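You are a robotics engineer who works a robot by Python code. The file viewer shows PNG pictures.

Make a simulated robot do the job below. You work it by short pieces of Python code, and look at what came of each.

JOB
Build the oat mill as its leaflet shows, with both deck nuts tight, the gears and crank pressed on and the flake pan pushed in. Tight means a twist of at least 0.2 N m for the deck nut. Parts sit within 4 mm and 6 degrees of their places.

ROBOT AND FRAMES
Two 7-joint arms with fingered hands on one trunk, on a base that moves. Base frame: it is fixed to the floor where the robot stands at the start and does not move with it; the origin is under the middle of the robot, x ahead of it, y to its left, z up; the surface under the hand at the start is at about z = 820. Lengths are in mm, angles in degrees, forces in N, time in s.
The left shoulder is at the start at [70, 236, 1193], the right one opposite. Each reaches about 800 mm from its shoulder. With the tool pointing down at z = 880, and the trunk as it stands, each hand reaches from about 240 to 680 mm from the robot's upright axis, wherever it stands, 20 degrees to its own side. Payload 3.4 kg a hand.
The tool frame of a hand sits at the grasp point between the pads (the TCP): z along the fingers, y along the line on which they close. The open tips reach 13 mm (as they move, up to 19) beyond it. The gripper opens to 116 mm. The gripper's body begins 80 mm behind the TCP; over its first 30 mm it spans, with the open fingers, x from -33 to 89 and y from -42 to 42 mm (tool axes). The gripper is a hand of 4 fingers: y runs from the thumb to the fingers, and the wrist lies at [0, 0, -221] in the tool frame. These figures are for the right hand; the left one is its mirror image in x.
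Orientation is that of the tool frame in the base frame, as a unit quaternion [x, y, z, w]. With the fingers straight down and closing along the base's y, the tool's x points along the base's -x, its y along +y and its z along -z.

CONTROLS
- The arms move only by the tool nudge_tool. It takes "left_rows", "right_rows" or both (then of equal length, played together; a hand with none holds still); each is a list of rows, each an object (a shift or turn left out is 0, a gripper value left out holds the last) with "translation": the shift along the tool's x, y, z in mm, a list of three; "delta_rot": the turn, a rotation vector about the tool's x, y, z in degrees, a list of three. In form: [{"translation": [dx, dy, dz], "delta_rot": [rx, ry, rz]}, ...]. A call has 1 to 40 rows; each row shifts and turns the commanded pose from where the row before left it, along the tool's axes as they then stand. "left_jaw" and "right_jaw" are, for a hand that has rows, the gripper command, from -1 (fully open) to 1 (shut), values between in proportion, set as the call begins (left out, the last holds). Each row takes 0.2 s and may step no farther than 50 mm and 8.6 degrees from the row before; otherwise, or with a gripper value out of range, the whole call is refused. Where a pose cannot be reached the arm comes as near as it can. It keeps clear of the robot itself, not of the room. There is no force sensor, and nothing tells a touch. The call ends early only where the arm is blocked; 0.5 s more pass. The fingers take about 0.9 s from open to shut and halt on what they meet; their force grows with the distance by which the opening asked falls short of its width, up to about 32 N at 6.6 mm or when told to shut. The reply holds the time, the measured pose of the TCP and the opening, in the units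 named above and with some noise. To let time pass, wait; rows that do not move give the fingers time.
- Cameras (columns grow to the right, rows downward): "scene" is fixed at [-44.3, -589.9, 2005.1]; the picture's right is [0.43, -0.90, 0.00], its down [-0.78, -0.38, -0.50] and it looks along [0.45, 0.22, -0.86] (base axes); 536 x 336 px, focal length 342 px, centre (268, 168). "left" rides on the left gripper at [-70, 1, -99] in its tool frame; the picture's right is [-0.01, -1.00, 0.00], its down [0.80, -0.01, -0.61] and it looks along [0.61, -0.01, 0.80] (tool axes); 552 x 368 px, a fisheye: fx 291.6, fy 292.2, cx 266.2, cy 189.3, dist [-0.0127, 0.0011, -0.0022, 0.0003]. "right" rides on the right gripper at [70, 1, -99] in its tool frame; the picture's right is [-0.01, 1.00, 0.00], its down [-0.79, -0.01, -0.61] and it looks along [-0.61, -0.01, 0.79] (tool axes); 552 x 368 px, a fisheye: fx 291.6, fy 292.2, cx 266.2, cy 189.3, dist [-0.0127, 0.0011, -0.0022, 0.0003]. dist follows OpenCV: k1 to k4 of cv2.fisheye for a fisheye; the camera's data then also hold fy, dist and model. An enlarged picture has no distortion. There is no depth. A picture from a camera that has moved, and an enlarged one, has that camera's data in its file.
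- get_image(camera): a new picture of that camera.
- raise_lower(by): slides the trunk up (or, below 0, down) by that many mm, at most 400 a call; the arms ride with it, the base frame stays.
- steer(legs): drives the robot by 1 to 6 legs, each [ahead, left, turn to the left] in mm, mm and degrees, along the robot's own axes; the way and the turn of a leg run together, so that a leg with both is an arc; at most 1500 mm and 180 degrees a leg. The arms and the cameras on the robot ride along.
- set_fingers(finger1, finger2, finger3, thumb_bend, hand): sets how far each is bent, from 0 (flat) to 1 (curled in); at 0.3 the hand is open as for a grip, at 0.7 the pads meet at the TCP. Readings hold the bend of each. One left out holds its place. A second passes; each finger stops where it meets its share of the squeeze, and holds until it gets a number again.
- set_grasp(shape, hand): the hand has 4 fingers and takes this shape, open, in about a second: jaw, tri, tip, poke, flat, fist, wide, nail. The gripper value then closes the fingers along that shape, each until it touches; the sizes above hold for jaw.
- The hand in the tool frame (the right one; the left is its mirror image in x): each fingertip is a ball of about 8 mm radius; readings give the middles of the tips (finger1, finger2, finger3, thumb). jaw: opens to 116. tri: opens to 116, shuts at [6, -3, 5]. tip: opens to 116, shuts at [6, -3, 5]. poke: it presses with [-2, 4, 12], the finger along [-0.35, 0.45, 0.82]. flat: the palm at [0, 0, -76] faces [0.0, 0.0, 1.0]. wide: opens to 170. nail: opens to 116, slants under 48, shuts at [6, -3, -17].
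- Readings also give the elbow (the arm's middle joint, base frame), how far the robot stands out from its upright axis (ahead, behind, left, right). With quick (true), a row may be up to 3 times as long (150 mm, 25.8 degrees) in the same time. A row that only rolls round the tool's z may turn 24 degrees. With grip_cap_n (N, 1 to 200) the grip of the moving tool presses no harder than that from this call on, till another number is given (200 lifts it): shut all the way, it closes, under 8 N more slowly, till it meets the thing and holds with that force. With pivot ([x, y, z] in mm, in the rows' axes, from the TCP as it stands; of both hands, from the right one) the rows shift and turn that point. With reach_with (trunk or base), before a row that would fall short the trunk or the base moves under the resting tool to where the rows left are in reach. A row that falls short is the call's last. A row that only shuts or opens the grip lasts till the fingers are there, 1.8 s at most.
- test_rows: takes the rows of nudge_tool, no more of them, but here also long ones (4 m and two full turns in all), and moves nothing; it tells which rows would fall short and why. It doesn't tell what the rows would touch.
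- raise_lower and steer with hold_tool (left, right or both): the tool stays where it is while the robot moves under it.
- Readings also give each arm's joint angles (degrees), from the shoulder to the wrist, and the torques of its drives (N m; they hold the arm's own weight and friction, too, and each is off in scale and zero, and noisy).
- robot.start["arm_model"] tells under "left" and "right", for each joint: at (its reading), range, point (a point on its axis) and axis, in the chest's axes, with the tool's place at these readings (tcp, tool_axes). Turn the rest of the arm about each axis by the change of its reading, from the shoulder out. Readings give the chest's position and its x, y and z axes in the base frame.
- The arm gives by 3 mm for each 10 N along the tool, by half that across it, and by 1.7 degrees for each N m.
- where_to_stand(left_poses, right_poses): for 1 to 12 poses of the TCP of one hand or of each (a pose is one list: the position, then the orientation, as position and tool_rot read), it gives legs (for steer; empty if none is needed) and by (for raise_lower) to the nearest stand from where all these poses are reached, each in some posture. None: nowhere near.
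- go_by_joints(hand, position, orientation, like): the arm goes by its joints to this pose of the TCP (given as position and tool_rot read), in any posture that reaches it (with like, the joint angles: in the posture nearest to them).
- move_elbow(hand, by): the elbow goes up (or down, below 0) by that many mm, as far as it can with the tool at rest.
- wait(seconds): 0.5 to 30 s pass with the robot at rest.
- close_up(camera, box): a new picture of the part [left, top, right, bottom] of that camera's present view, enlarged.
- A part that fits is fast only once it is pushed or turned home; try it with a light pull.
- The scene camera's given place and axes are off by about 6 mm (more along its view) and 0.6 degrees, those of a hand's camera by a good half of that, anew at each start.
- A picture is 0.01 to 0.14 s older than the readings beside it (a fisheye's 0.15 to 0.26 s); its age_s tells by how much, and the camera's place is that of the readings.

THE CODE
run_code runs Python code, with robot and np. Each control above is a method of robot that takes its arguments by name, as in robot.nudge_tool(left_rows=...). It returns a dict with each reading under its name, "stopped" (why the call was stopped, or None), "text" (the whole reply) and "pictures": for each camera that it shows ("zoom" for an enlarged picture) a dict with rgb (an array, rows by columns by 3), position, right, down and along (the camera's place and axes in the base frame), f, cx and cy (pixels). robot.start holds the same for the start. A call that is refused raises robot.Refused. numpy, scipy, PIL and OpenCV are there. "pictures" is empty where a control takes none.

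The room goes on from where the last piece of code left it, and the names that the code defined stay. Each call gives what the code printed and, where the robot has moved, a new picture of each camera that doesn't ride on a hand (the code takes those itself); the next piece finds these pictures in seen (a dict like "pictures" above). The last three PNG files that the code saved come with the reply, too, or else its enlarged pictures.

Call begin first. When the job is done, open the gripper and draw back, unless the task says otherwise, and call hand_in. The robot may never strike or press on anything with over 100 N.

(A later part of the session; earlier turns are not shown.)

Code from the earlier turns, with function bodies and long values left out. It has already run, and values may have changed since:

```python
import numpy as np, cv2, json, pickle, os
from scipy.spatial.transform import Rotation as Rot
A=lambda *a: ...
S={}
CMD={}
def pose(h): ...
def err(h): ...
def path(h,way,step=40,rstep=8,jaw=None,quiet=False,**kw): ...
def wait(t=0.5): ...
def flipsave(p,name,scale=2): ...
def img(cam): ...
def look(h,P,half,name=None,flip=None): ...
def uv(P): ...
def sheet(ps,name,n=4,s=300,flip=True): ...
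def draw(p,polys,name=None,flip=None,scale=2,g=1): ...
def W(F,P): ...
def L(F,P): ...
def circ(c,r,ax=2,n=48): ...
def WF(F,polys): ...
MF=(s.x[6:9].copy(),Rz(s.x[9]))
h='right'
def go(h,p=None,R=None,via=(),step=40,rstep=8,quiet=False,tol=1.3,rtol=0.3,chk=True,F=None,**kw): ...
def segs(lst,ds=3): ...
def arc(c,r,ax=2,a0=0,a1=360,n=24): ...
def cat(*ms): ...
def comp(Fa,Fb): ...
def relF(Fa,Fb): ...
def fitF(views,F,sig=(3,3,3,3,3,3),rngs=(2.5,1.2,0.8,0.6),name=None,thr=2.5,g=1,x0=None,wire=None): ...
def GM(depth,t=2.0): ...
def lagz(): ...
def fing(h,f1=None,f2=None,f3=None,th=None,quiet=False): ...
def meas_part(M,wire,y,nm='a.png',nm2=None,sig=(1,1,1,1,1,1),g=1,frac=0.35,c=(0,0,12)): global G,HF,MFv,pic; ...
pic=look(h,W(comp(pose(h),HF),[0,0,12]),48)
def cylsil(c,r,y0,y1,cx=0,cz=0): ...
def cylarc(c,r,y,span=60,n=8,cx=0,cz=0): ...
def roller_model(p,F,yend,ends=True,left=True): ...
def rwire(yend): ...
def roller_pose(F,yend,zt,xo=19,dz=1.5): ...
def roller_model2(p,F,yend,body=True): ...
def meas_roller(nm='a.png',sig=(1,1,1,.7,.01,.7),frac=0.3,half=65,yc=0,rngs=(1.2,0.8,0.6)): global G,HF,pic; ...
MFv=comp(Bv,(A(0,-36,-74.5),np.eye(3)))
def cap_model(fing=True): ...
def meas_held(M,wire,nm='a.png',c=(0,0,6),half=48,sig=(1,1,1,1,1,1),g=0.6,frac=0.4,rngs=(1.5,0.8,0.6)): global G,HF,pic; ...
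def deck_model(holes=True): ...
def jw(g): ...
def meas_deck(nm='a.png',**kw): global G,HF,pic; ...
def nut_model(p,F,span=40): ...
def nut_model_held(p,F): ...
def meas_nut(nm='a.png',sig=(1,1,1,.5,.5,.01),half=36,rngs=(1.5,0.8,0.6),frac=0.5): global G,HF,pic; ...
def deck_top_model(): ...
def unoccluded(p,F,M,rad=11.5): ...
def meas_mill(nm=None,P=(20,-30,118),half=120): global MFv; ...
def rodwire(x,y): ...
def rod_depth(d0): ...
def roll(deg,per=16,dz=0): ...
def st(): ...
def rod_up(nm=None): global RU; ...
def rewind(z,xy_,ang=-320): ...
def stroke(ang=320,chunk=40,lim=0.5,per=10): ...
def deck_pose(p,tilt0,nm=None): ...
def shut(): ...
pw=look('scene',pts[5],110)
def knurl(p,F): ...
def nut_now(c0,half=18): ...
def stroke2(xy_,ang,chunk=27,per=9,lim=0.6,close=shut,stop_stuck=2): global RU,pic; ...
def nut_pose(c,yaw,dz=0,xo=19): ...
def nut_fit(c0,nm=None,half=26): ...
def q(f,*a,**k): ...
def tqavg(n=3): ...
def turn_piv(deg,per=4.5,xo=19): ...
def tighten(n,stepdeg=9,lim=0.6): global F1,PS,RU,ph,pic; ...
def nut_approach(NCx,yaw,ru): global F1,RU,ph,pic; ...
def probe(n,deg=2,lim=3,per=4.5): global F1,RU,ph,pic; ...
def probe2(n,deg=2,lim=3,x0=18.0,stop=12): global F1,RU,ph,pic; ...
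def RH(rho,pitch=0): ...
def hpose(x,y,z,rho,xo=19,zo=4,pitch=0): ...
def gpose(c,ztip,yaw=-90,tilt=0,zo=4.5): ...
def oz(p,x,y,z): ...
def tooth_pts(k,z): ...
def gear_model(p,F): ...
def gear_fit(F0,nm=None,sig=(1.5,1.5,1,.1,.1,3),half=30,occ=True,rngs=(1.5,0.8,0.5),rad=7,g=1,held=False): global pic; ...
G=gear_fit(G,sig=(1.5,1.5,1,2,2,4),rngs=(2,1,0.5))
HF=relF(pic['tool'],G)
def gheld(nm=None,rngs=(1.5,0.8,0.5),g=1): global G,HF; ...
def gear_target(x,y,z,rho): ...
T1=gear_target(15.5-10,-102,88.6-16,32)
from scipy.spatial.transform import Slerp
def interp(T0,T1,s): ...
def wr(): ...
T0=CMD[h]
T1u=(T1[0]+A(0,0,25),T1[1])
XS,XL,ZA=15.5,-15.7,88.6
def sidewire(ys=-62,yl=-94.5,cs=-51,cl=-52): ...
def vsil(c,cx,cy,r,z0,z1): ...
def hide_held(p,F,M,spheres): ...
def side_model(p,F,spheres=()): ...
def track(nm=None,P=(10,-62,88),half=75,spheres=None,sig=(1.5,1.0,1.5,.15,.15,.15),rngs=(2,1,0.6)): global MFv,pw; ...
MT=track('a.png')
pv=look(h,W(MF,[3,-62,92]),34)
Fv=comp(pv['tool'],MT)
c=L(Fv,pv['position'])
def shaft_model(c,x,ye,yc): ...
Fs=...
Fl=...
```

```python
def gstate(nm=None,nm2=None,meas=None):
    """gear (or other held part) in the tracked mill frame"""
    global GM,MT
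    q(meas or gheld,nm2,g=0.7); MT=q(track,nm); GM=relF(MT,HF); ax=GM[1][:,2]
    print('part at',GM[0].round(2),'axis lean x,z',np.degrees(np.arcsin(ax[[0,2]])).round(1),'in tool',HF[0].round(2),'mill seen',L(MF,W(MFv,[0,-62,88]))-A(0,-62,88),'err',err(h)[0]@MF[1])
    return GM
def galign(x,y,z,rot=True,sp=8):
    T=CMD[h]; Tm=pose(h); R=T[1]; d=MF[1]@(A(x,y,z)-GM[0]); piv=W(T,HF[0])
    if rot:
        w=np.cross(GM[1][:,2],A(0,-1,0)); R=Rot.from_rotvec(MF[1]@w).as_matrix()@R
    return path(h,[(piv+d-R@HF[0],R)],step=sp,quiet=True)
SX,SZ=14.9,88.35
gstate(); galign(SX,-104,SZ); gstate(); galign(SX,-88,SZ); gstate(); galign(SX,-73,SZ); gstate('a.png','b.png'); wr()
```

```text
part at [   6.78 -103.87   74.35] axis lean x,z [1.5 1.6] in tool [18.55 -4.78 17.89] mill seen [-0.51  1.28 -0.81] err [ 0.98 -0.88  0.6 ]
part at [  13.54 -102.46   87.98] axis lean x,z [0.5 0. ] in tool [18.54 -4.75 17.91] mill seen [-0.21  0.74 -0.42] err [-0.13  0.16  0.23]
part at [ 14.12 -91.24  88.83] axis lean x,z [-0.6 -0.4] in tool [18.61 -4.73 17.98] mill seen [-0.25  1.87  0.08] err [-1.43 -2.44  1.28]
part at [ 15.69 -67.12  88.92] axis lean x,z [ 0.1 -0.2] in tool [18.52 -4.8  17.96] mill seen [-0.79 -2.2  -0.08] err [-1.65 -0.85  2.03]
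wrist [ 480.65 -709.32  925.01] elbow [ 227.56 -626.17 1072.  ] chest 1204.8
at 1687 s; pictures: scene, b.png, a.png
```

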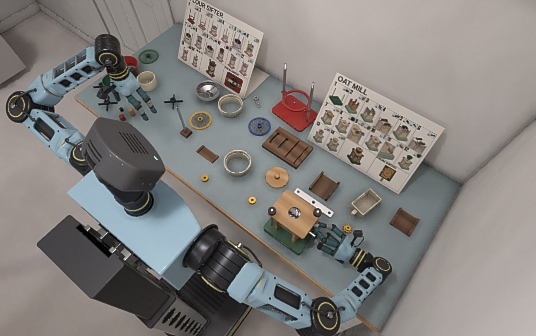

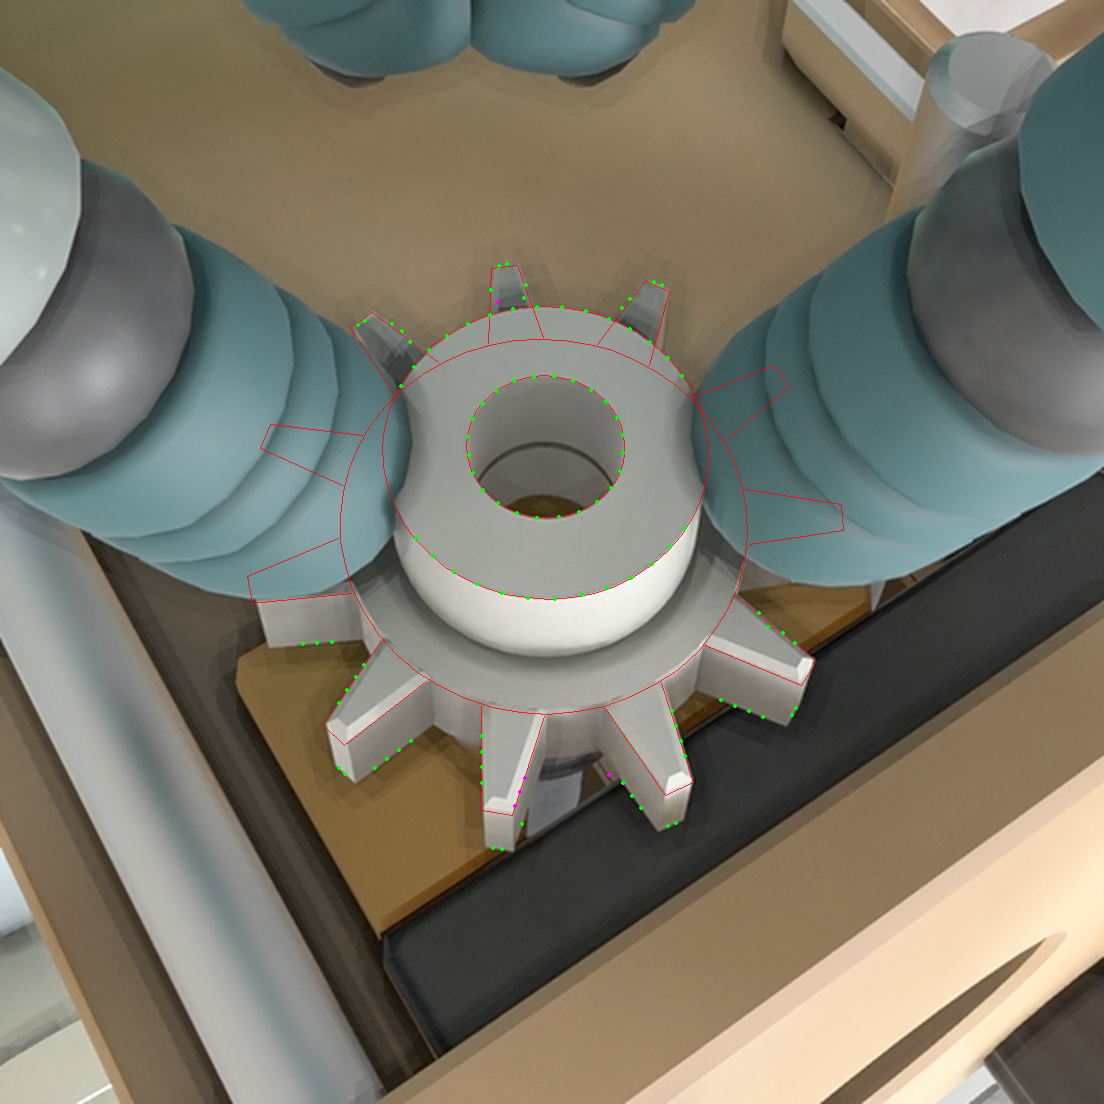

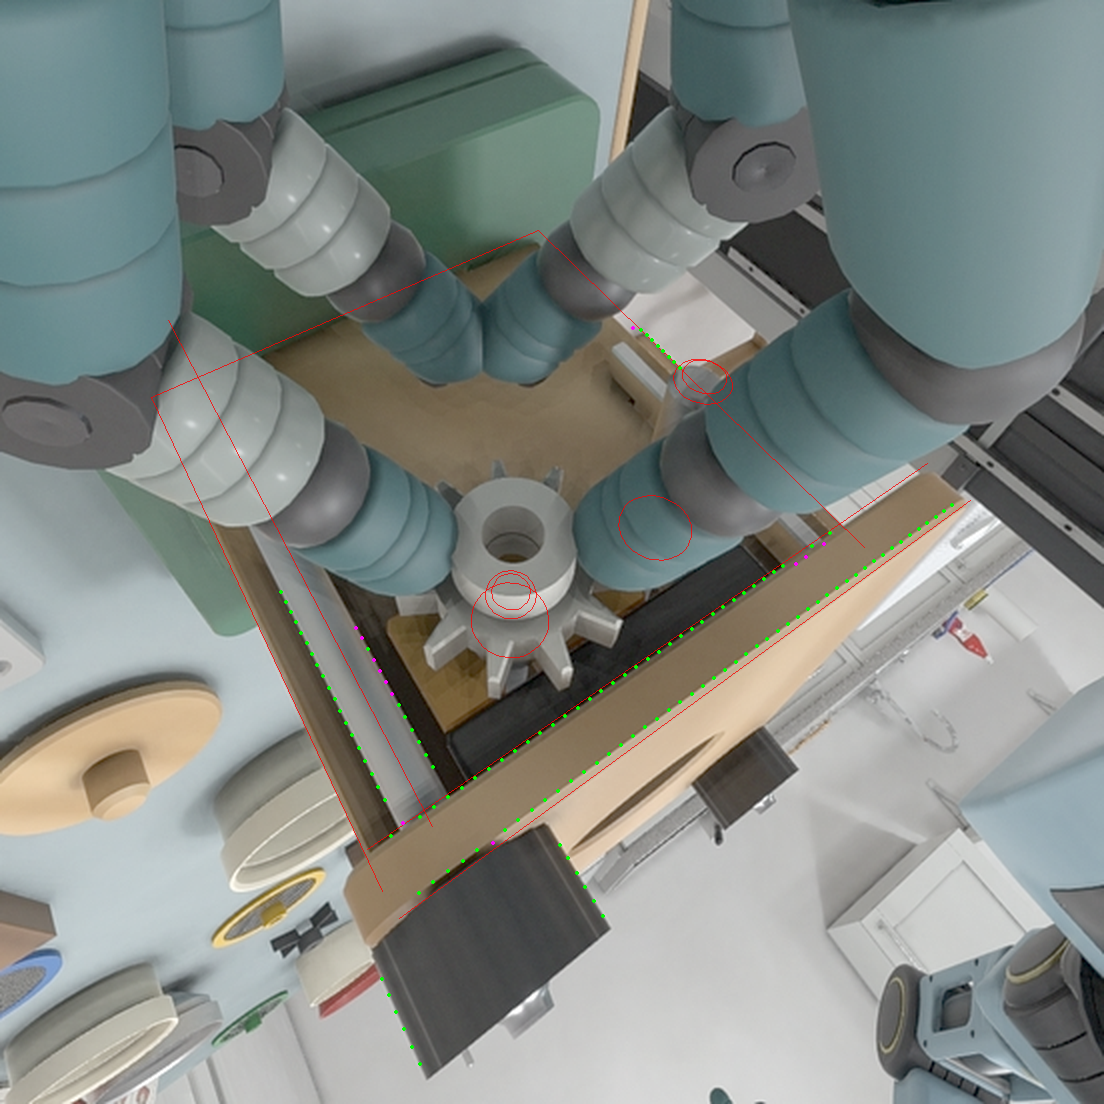

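```python
MF0=comp(MF,(A(-0.3,1.3,-0.4),np.eye(3)))
def side_model(p,F,spheres=()):
    c=L(F,p['position']); zr=min(108,c[2]+(110-c[2])*(-60-c[1])/(-72-c[1])-3)
    s=[((-48,-72,110.3),(48,-72,110.3)),((-48,-72,117),(25,-72,117))]+vsil(c,42,-60,4,8,zr)+vsil(c,42,-60,12.9,121,131)+vsil(c,-42,60,12.9,126,131)
    M=unoccluded(p,F,segs(s,ds=1.5),rad=10); return hide_held(p,F,M,spheres)
def track(nm=None,P=(10,-62,95),half=70,spheres=None,sig=(1.2,0.1,1.2,.1,.1,.1),rngs=(1.6,0.9,0.6)):
    global MFv,pw
    pw=look(h,W(MF,P),half)
    if spheres is None: spheres=[(W(comp(pw['tool'],HF),[0,0,3]),19.5)]
    MFv=fitF([(pw,side_model(pw,MF0,spheres))],MF0,sig=sig,rngs=rngs,name=nm,wire=sidewire(),g=0.6); return relF(pw['tool'],MFv)
gstate(); gstate('a.png')
```

```text
part at [ 15.73 -70.43  89.42] axis lean x,z [0.2 0. ] in tool [18.49 -4.78 17.94] mill seen [-0.8   1.14 -0.59] err [-1.65 -0.85  2.03]
part at [ 15.72 -70.45  89.43] axis lean x,z [0.2 0. ] in tool [18.49 -4.79 17.93] mill seen [-0.8   1.13 -0.59] err [-1.65 -0.85  2.03]
at 1687 s; pictures: a.png
```

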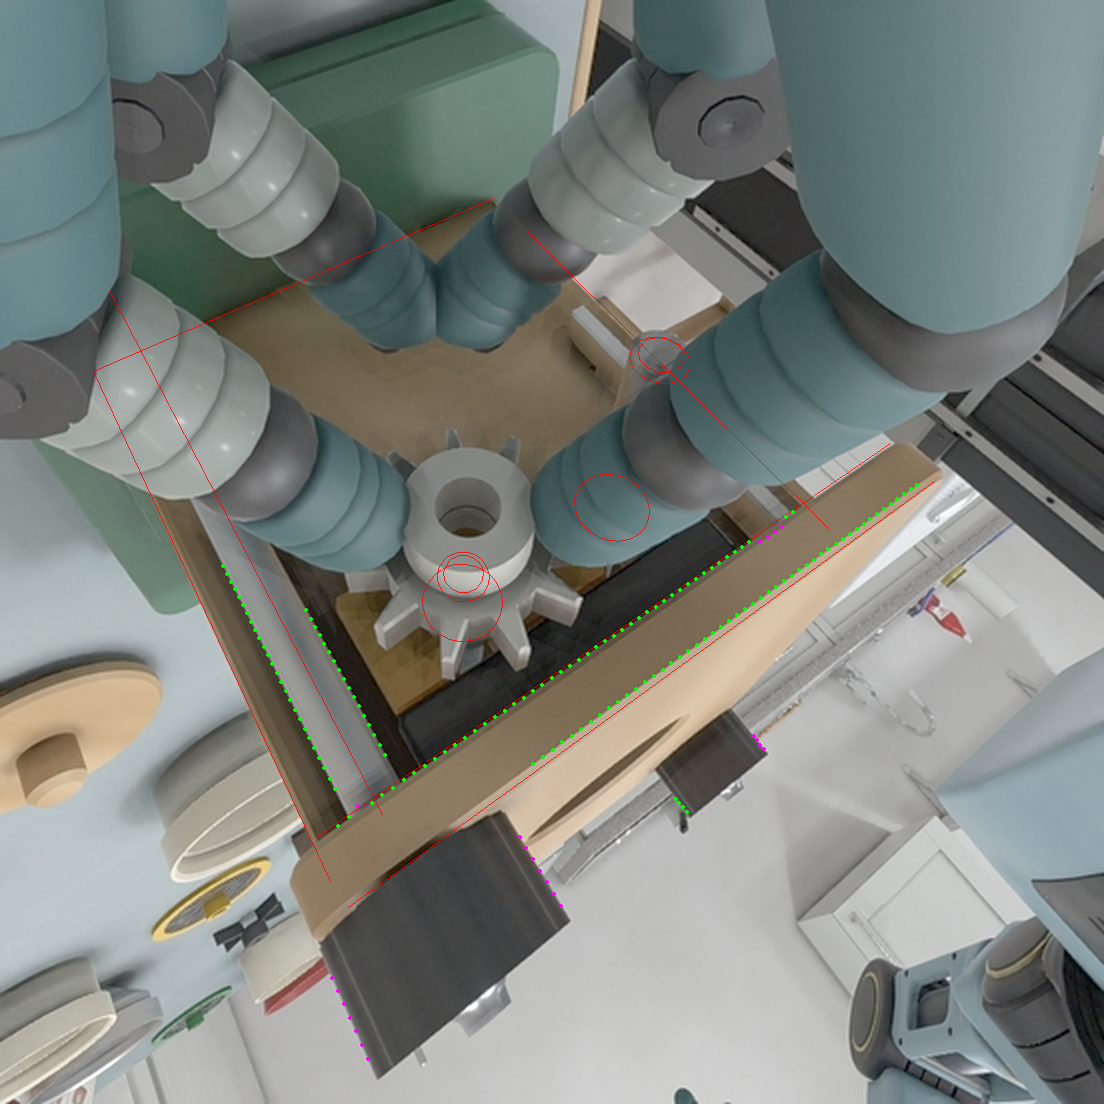

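```python
galign(SX,-66.5,SZ,rot=False,sp=3); gstate()
if np.hypot(GM[0][0]-SX,GM[0][2]-SZ)>0.6:
    galign(SX,-65,SZ,rot=False,sp=3); gstate()
if np.hypot(GM[0][0]-SX,GM[0][2]-SZ)>0.7:
    galign(SX,-65,SZ,rot=False,sp=3); gstate()
if np.hypot(GM[0][0]-SX,GM[0][2]-SZ)<=0.9:
    for y in(-62,-59.5):
        galign(SX,y,SZ,rot=False,sp=2); gstate('a.png','b.png')
```

```text
part at [ 15.45 -66.16  87.85] axis lean x,z [0.3 0.6] in tool [18.47 -4.77 17.89] mill seen [-1.88  1.14 -1.28] err [-1.27  0.32  1.01]
part at [ 15.23 -63.85  87.77] axis lean x,z [0.4 0.5] in tool [18.48 -4.79 17.85] mill seen [ 0.05  1.12 -0.95] err [1.94 1.64 0.51]
part at [ 14.87 -63.9   88.58] axis lean x,z [0.3 0.5] in tool [18.48 -4.78 17.86] mill seen [-1.32  1.16  0.01] err [-1.15 -0.5   1.43]
part at [ 14.58 -59.11  88.33] axis lean x,z [0.6 0.5] in tool [18.5  -4.83 17.77] mill seen [-0.6   1.26 -1.29] err [-0.91  0.26 -0.24]
at 1690 s; pictures: scene, b.png, a.png
```

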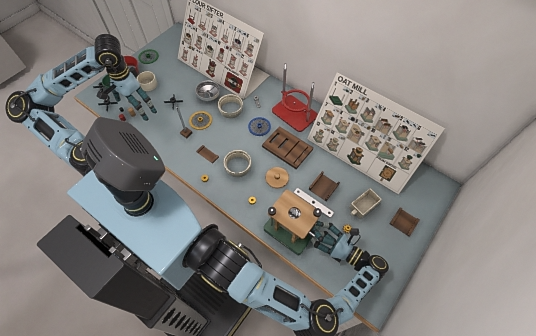

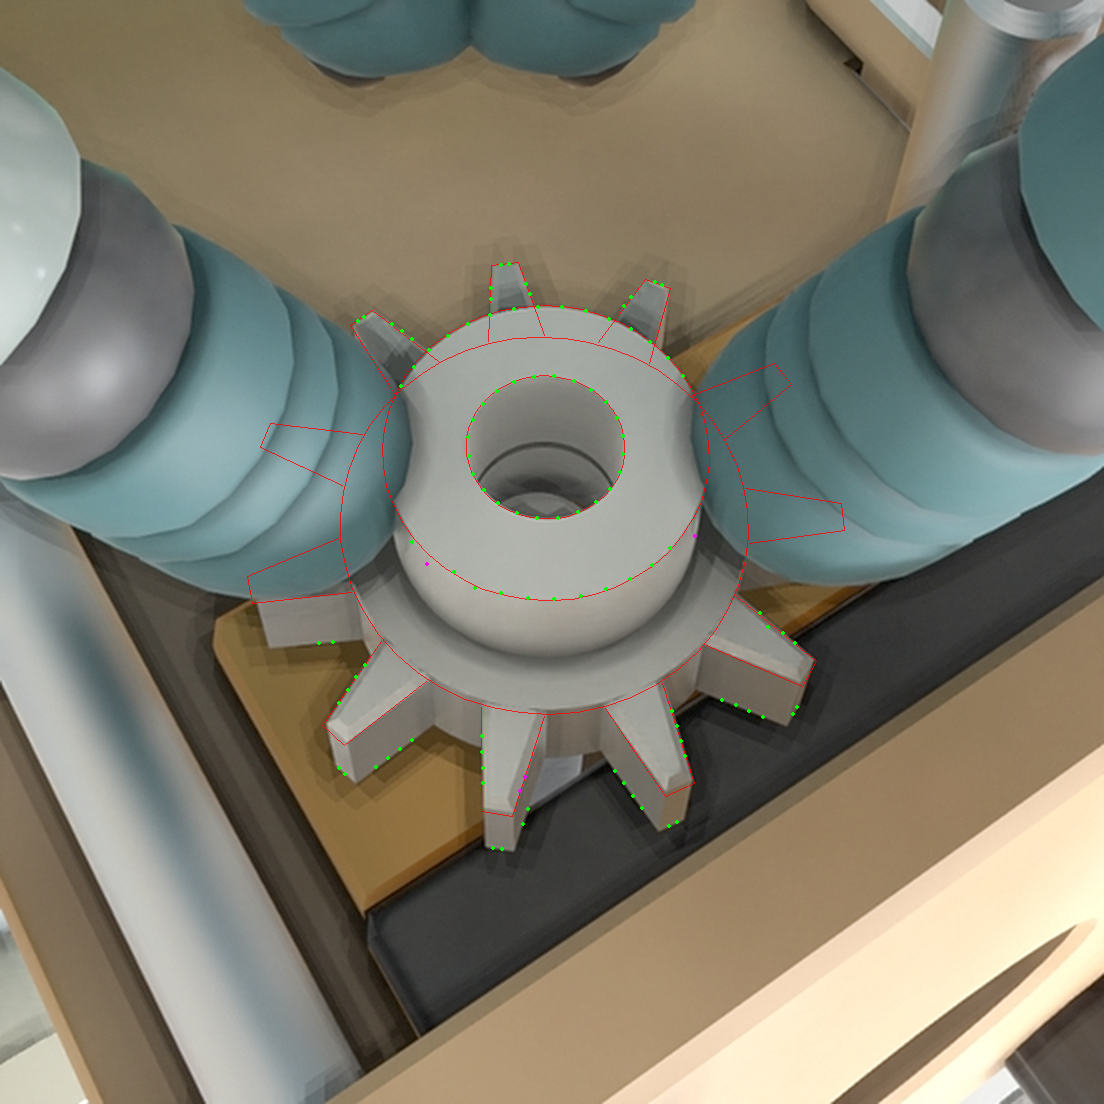

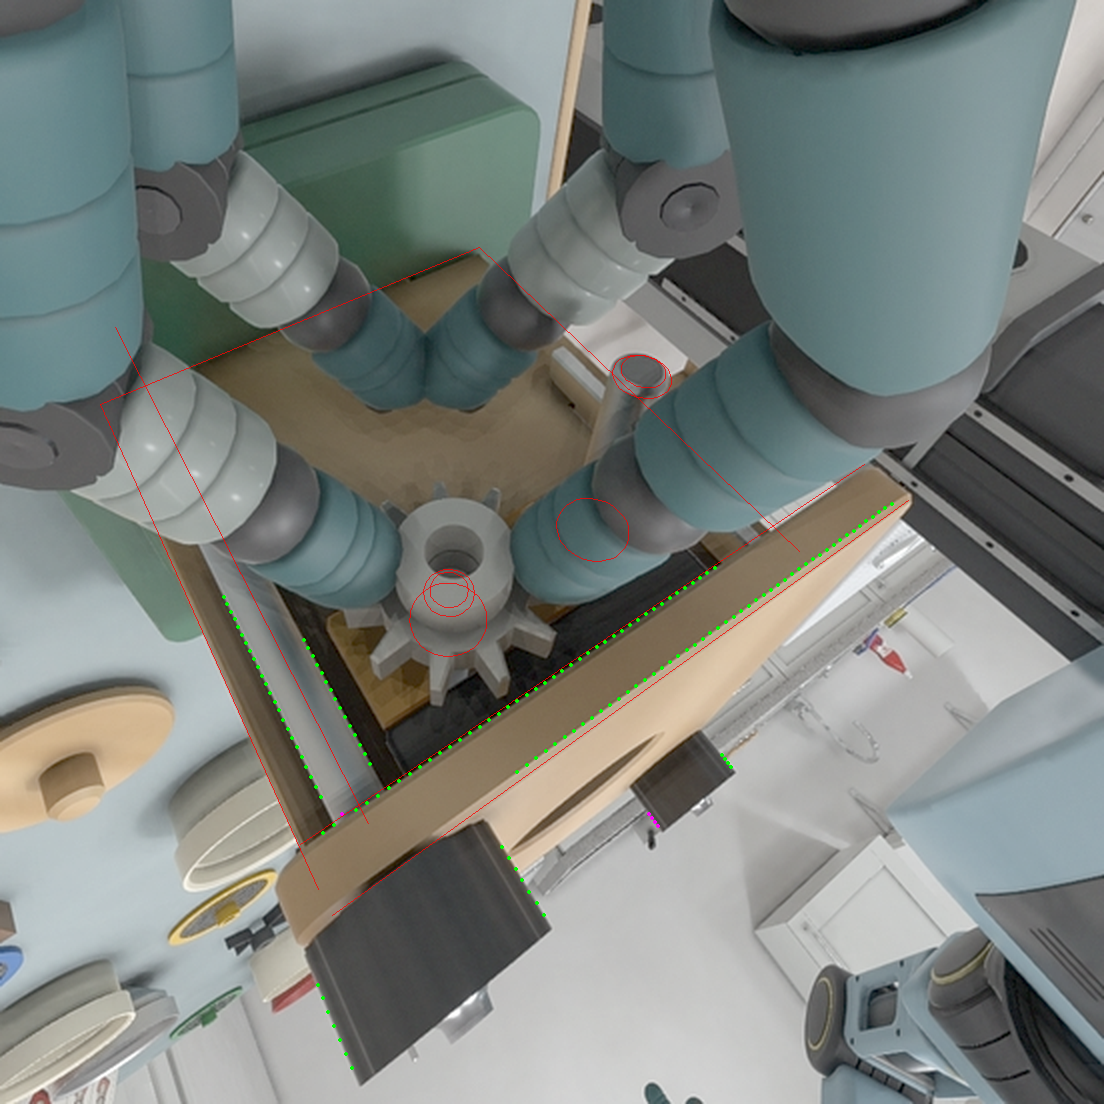

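```python
def depth_in(d0,nm=None):
    """how far the shaft's end stands in the held gear, from the end's rim seen in the bore"""
    c=L(G,pic['position']); a=np.degrees(np.arctan2(c[1],c[0])); M=cat(arc((0,0,d0),3,2,a+140,a+220,14),arc((0,0,d0-1),4,2,a+150,a+210,10))
    F=q(fitF,[(pic,M)],G,sig=(.15,.15,3,.01,.01,.01),rngs=(0.8,0.5),thr=1.0,name=nm,wire=[circ((0,0,d0),3),circ((0,0,d0-1),4)],g=0.7); return d0+L(G,F[0])[2]
PS=[]; print(depth_in(3))
for i in range(5):
    path(h,[(CMD[h][0]+MF[1]@A(0,2,0),None)],step=2,quiet=True); wait(0.5)
    gstate('a.png'); PS.append(pic); lag=-(err(h)[0]@MF[1])[1]; print('  lag',round(lag,1),'tq',S['right_joint torques'],S['right_fingertips'][0],S['right_fingertips'][3])
    if lag>3: break
sheet(PS[-4:],'b.png',n=2,s=550)
```

```text
2.4695951560340688
part at [ 14.47 -58.06  88.78] axis lean x,z [0.3 0.2] in tool [18.55 -4.8  17.76] mill seen [-0.59  1.14 -0.82] err [ 0.06 -0.52  1.86]
  lag 0.5 tq [4.61, 7.55, 4.22, 1.53, 0.71, -0.79, 0.15] [19.3, 11.1, 5.4] [18.5, -20.8, 3.6]
part at [ 14.32 -56.93  88.57] axis lean x,z [-0.3 -1.2] in tool [18.78 -4.79 17.71] mill seen [-0.93  1.07 -1.01] err [-0.37 -1.39  0.96]
  lag 1.4 tq [3.53, 7.34, 3.76, 1.78, 0.31, -0.9, 0.14] [19.3, 11.1, 5.4] [18.5, -20.8, 3.6]
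part at [ 14.4  -53.16  88.61] axis lean x,z [ 0.2 -0.6] in tool [18.76 -4.79 17.64] mill seen [-0.29  1.15 -0.33] err [-1.08  0.04  1.26]
  lag -0.0 tq [4.45, 7.46, 4.18, 1.48, 0.67, -0.79, 0.16] [19.3, 11.1, 5.4] [18.5, -20.8, 3.6]
part at [ 14.39 -52.45  89.05] axis lean x,z [0.4 0. ] in tool [18.69 -4.79 17.6 ] mill seen [-0.71  1.13 -0.26] err [-0.53 -1.13  1.66]
  lag 1.1 tq [4.51, 7.2, 4.1, 1.99, 0.76, -0.81, 0.09] [19.3, 11.1, 5.4] [18.5, -20.8, 3.6]
part at [ 14.14 -51.34  89.21] axis lean x,z [ 0.1 -0.2] in tool [18.58 -4.79 17.74] mill seen [-1.05  1.14 -1.31] err [-0.91 -2.29  0.86]
  lag 2.3 tq [4.44, 6.83, 4.01, 2.68, 0.81, -0.83, 0.12] [19.3, 11.1, 5.4] [18.5, -20.8, 3.6]
at 1695 s; pictures: scene, a.png, b.png
```

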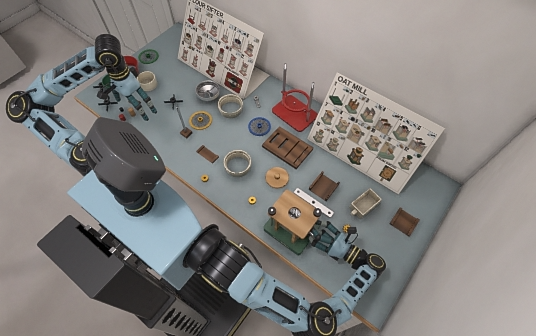

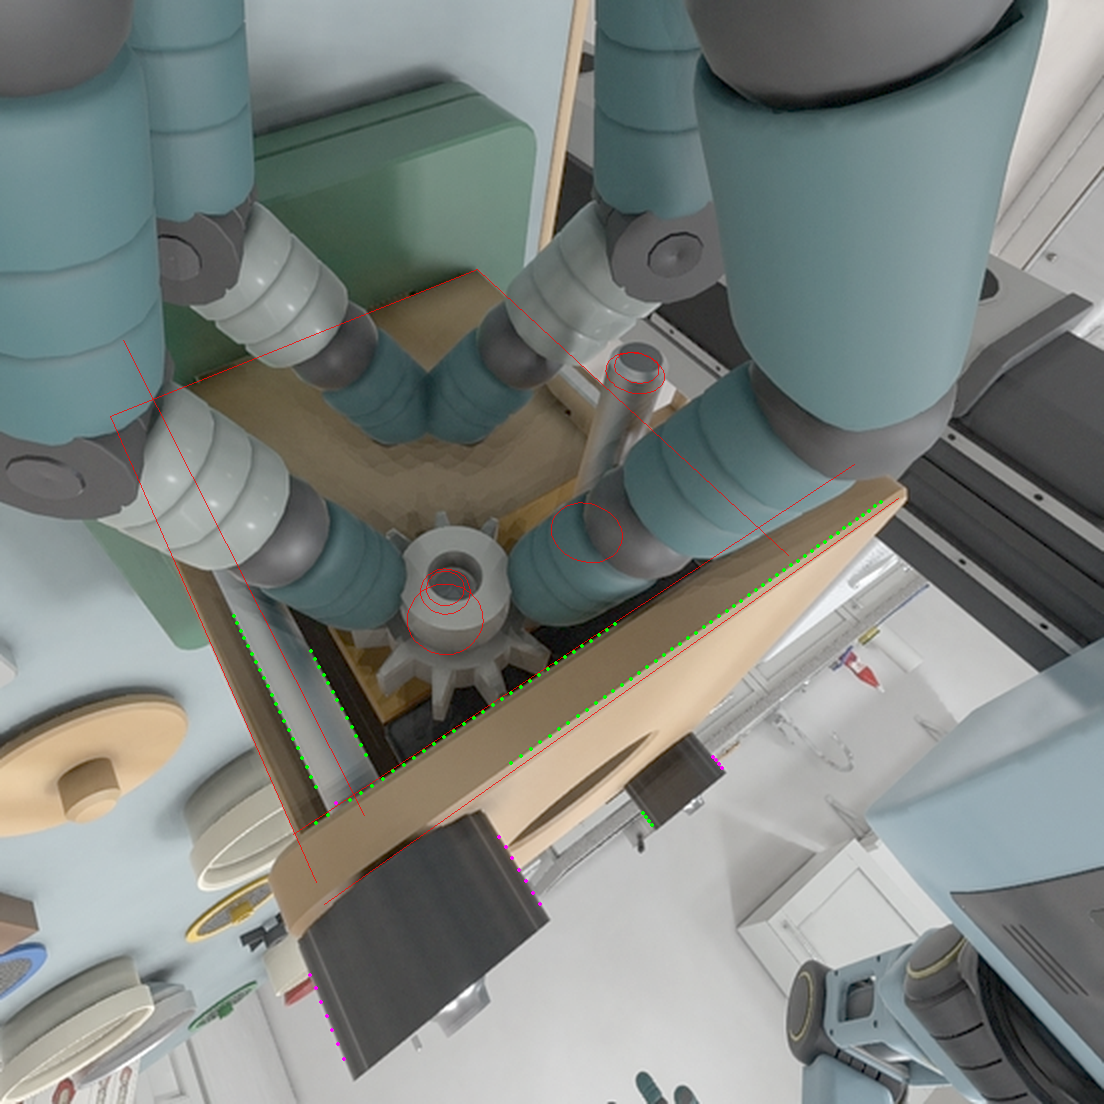

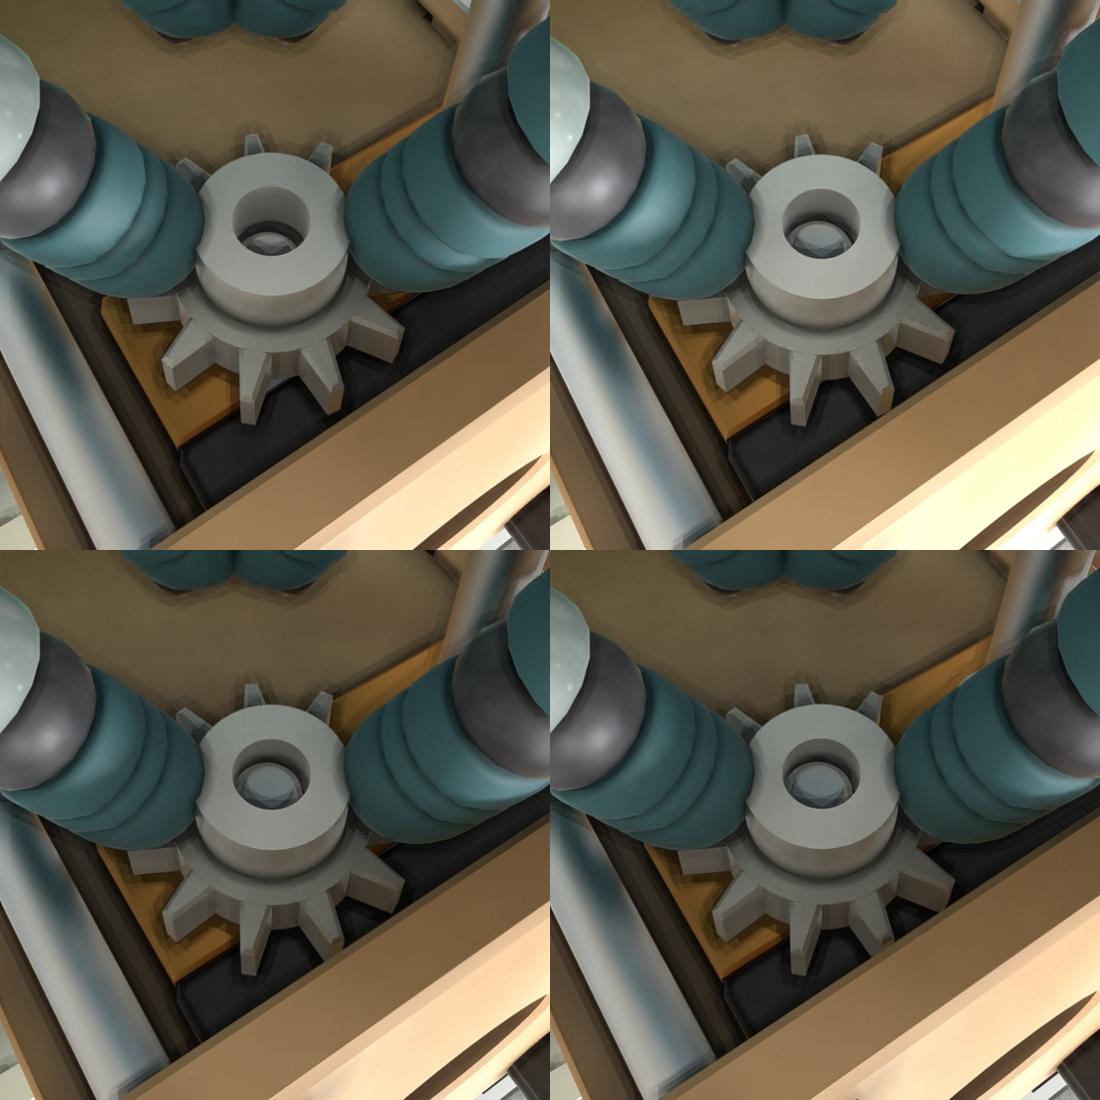

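```python
d=depth_in(9.3,'c.png'); print('depth',d)
PS=[]
for i in range(4):
    path(h,[(CMD[h][0]+MF[1]@A(0,1.5,0),None)],step=2,quiet=True); wait(0.5)
    gstate('a.png'); PS.append(pic); lag=-(err(h)[0]@MF[1])[1]; d=depth_in(d); print('  depth',round(d,2),'lag',round(lag,1),'tq',S['right_joint torques'],S['right_fingertips'][0],S['right_fingertips'][3])
    if lag>6 or GM[0][1]>-46: break
sheet(PS[-4:],'b.png',n=2,s=550)
```

```text
depth 11.284053224896907
part at [ 14.85 -50.8   88.8 ] axis lean x,z [-0.8 -0.8] in tool [19.05 -4.88 17.34] mill seen [-0.84  1.12 -1.23] err [-0.27 -2.94  0.86]
  depth 11.23 lag 2.9 tq [3.69, 6.82, 3.09, 3.05, 0.36, -1.28, 0.11] [18.7, 9.9, 5.6] [18.5, -20.8, 3.6]
part at [ 14.89 -50.68  88.82] axis lean x,z [-0.9 -0.9] in tool [19.06 -4.87 17.29] mill seen [-0.82  1.12 -1.24] err [-0.21 -4.23  0.86]
  depth 11.24 lag 4.2 tq [4.22, 5.74, 3.34, 4.0, 0.65, -1.19, 0.12] [18.7, 9.9, 5.6] [18.5, -20.8, 3.6]
part at [ 14.81 -50.56  88.63] axis lean x,z [-0.8 -0.6] in tool [18.92 -5.14 17.39] mill seen [-1.42  1.14 -1.09] err [ 0.04 -5.47  0.56]
  depth 11.21 lag 5.5 tq [3.75, 4.72, 2.56, 4.67, 0.15, -0.83, 0.14] [18.7, 9.9, 5.6] [18.5, -20.8, 3.6]
part at [ 14.96 -50.73  88.72] axis lean x,z [-0.9 -0.6] in tool [18.99 -5.07 16.97] mill seen [-1.31  1.12 -0.54] err [ 0.22 -6.83  1.66]
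  depth 11.23 lag 6.8 tq [4.26, 3.97, 2.67, 5.9, 0.58, -0.73, 0.14] [18.7, 9.9, 5.6] [18.5, -20.8, 3.6]
at 1699 s; pictures: scene, c.png, a.png, b.png
```

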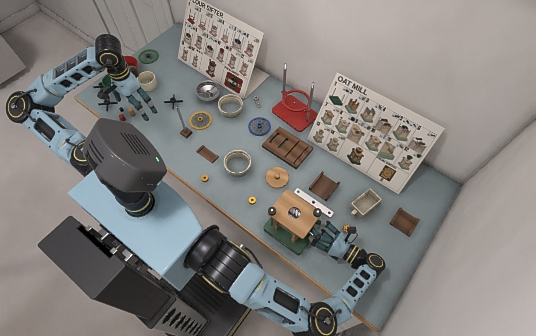

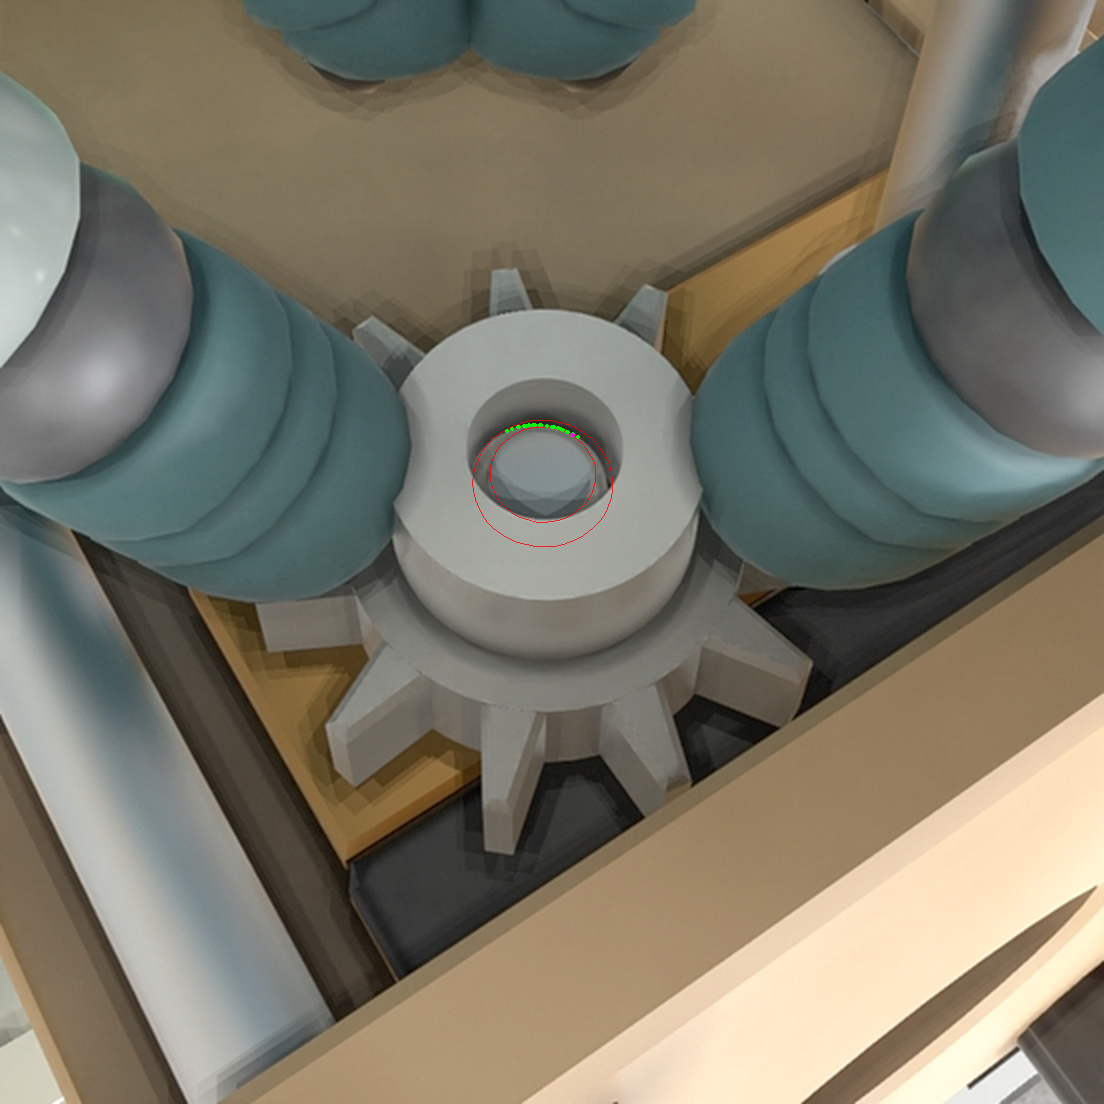

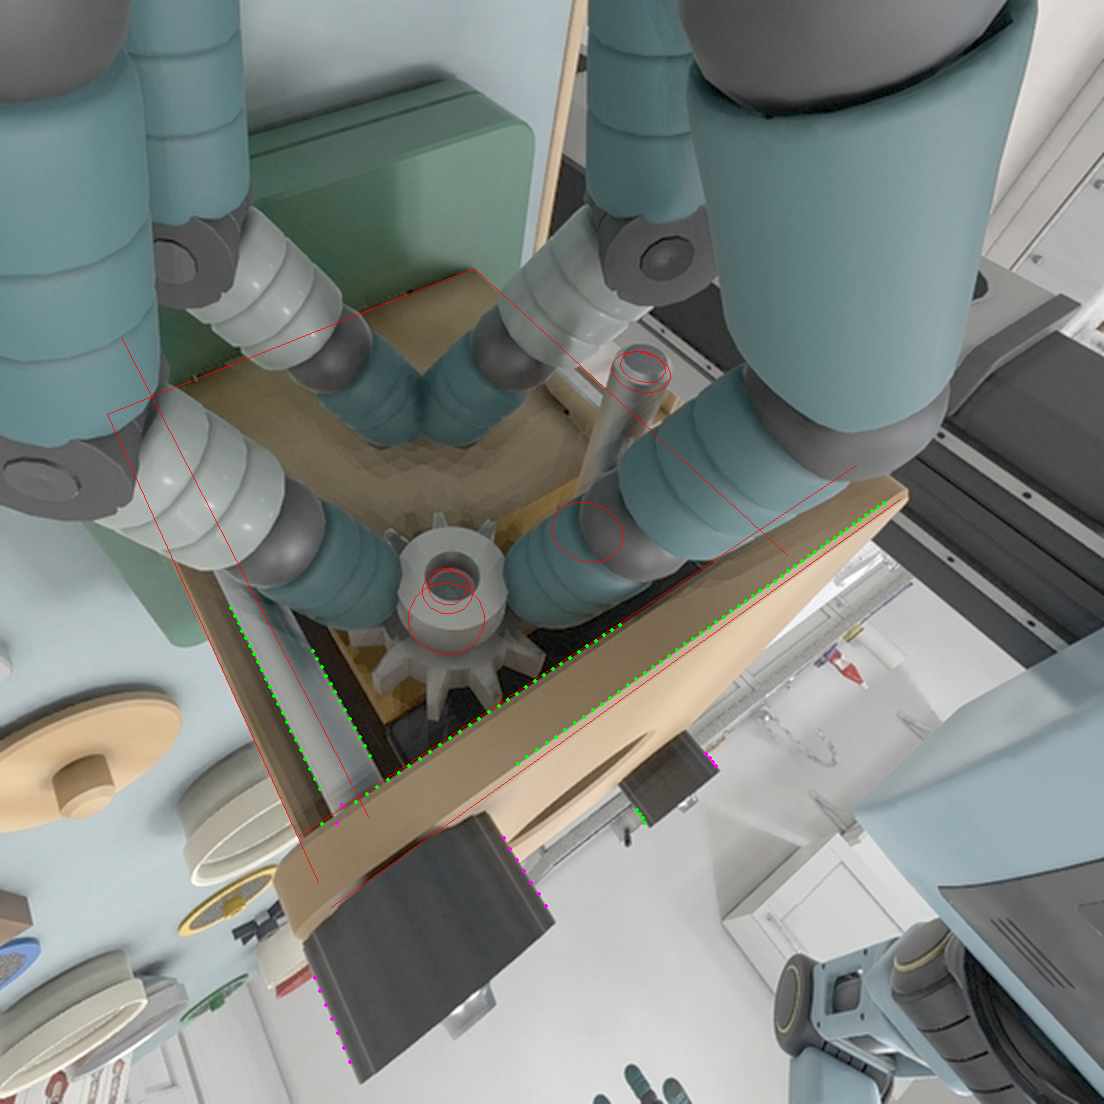

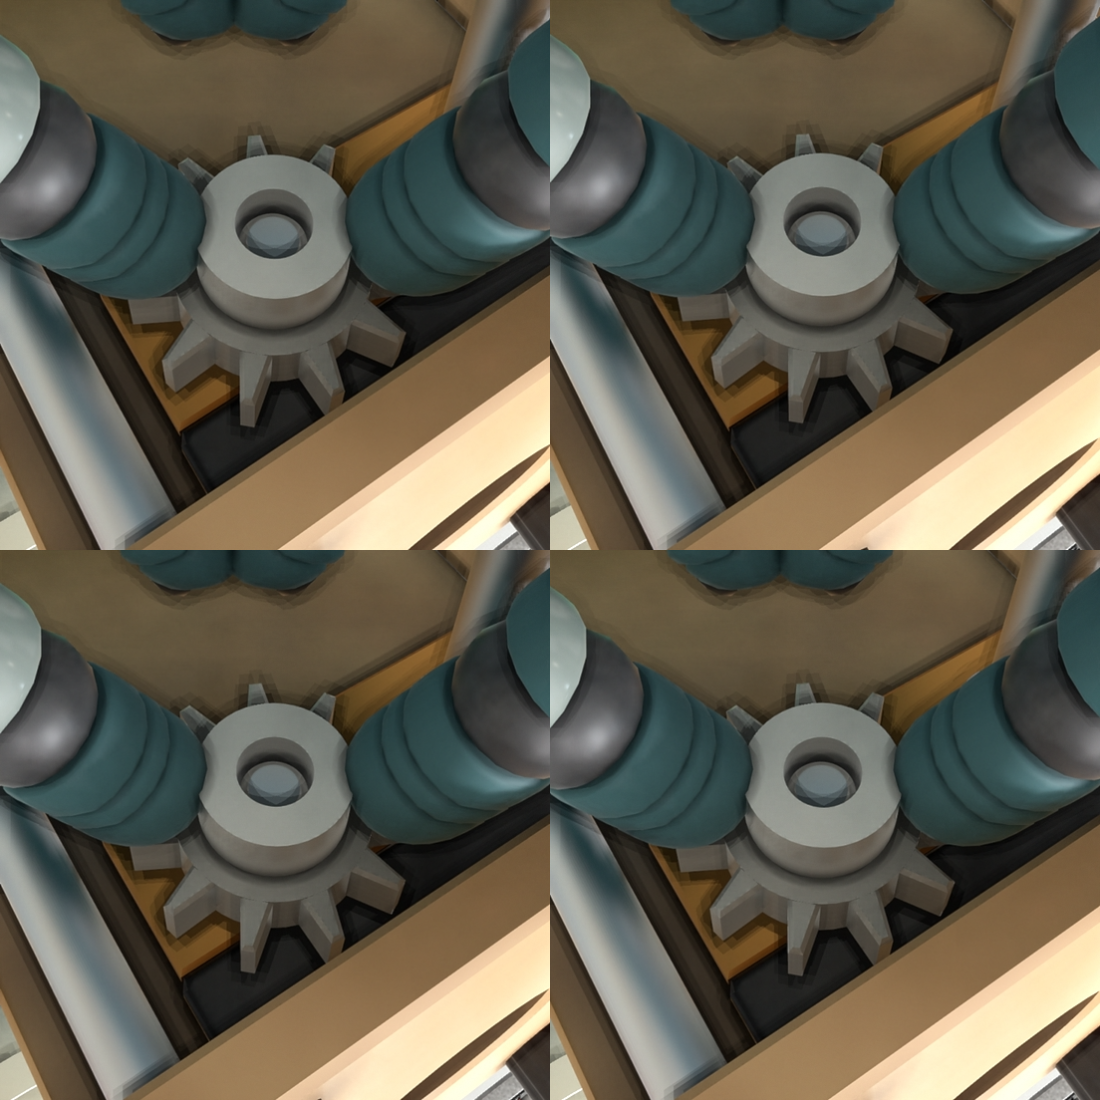

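```python
path(h,[(CMD[h][0]+MF[1]@A(0,-6,0),None)],step=2,quiet=True); wait(0.5); gstate(); PS=[pic]; print(depth_in(d),S['right_joint torques'])
for i in range(3):
    path(h,[(CMD[h][0]+MF[1]@A(0,-1.7,0),None)],step=2,quiet=True); wait(0.5)
    gstate('a.png'); PS.append(pic); lag=-(err(h)[0]@MF[1])[1]; d2=depth_in(d); print('  depth',round(d2,2),'lag',round(lag,1),'tq',S['right_joint torques'],S['right_fingertips'][0],S['right_fingertips'][3])
    if GM[0][1]<-54.5: break
sheet(PS[-4:],'b.png',n=2,s=550)
```

```text
part at [ 14.82 -50.82  88.92] axis lean x,z [-1.  -0.5] in tool [19.09 -4.99 16.93] mill seen [-0.67  1.12 -0.35] err [-0.01 -1.19  1.96]
11.21374616873214 [4.14, 7.22, 3.77, 2.88, 0.59, -1.05, 0.12]
part at [ 14.61 -51.11  89.14] axis lean x,z [-1.  -0.6] in tool [19.1  -4.85 17.06] mill seen [-0.4   1.09 -1.29] err [-0.29  0.86  0.06]
  depth 11.22 lag -0.9 tq [3.84, 7.85, 4.02, 1.94, 0.65, -1.3, 0.09] [18.9, 10.7, 4.9] [18.5, -20.8, 3.6]
part at [ 14.48 -51.91  88.62] axis lean x,z [-0.9 -0.3] in tool [18.9  -4.91 17.47] mill seen [-0.18  1.16 -0.81] err [ 0.96 -0.04  0.76]
  depth 11.15 lag 0.0 tq [3.77, 7.55, 3.77, 1.09, 0.37, -0.99, 0.09] [19.2, 9.9, 5.6] [18.5, -20.8, 3.6]
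part at [ 14.4  -54.65  89.06] axis lean x,z [-1.3 -0.6] in tool [19.17 -4.83 17.22] mill seen [-0.21  1.12 -1.3 ] err [-0.56 -0.9   0.76]
  depth 11.21 lag 0.9 tq [3.3, 7.53, 3.82, 1.29, 0.21, -1.13, 0.14] [18.3, 11.3, 4.7] [18.5, -20.8, 3.6]
at 1704 s; pictures: scene, a.png, b.png
```

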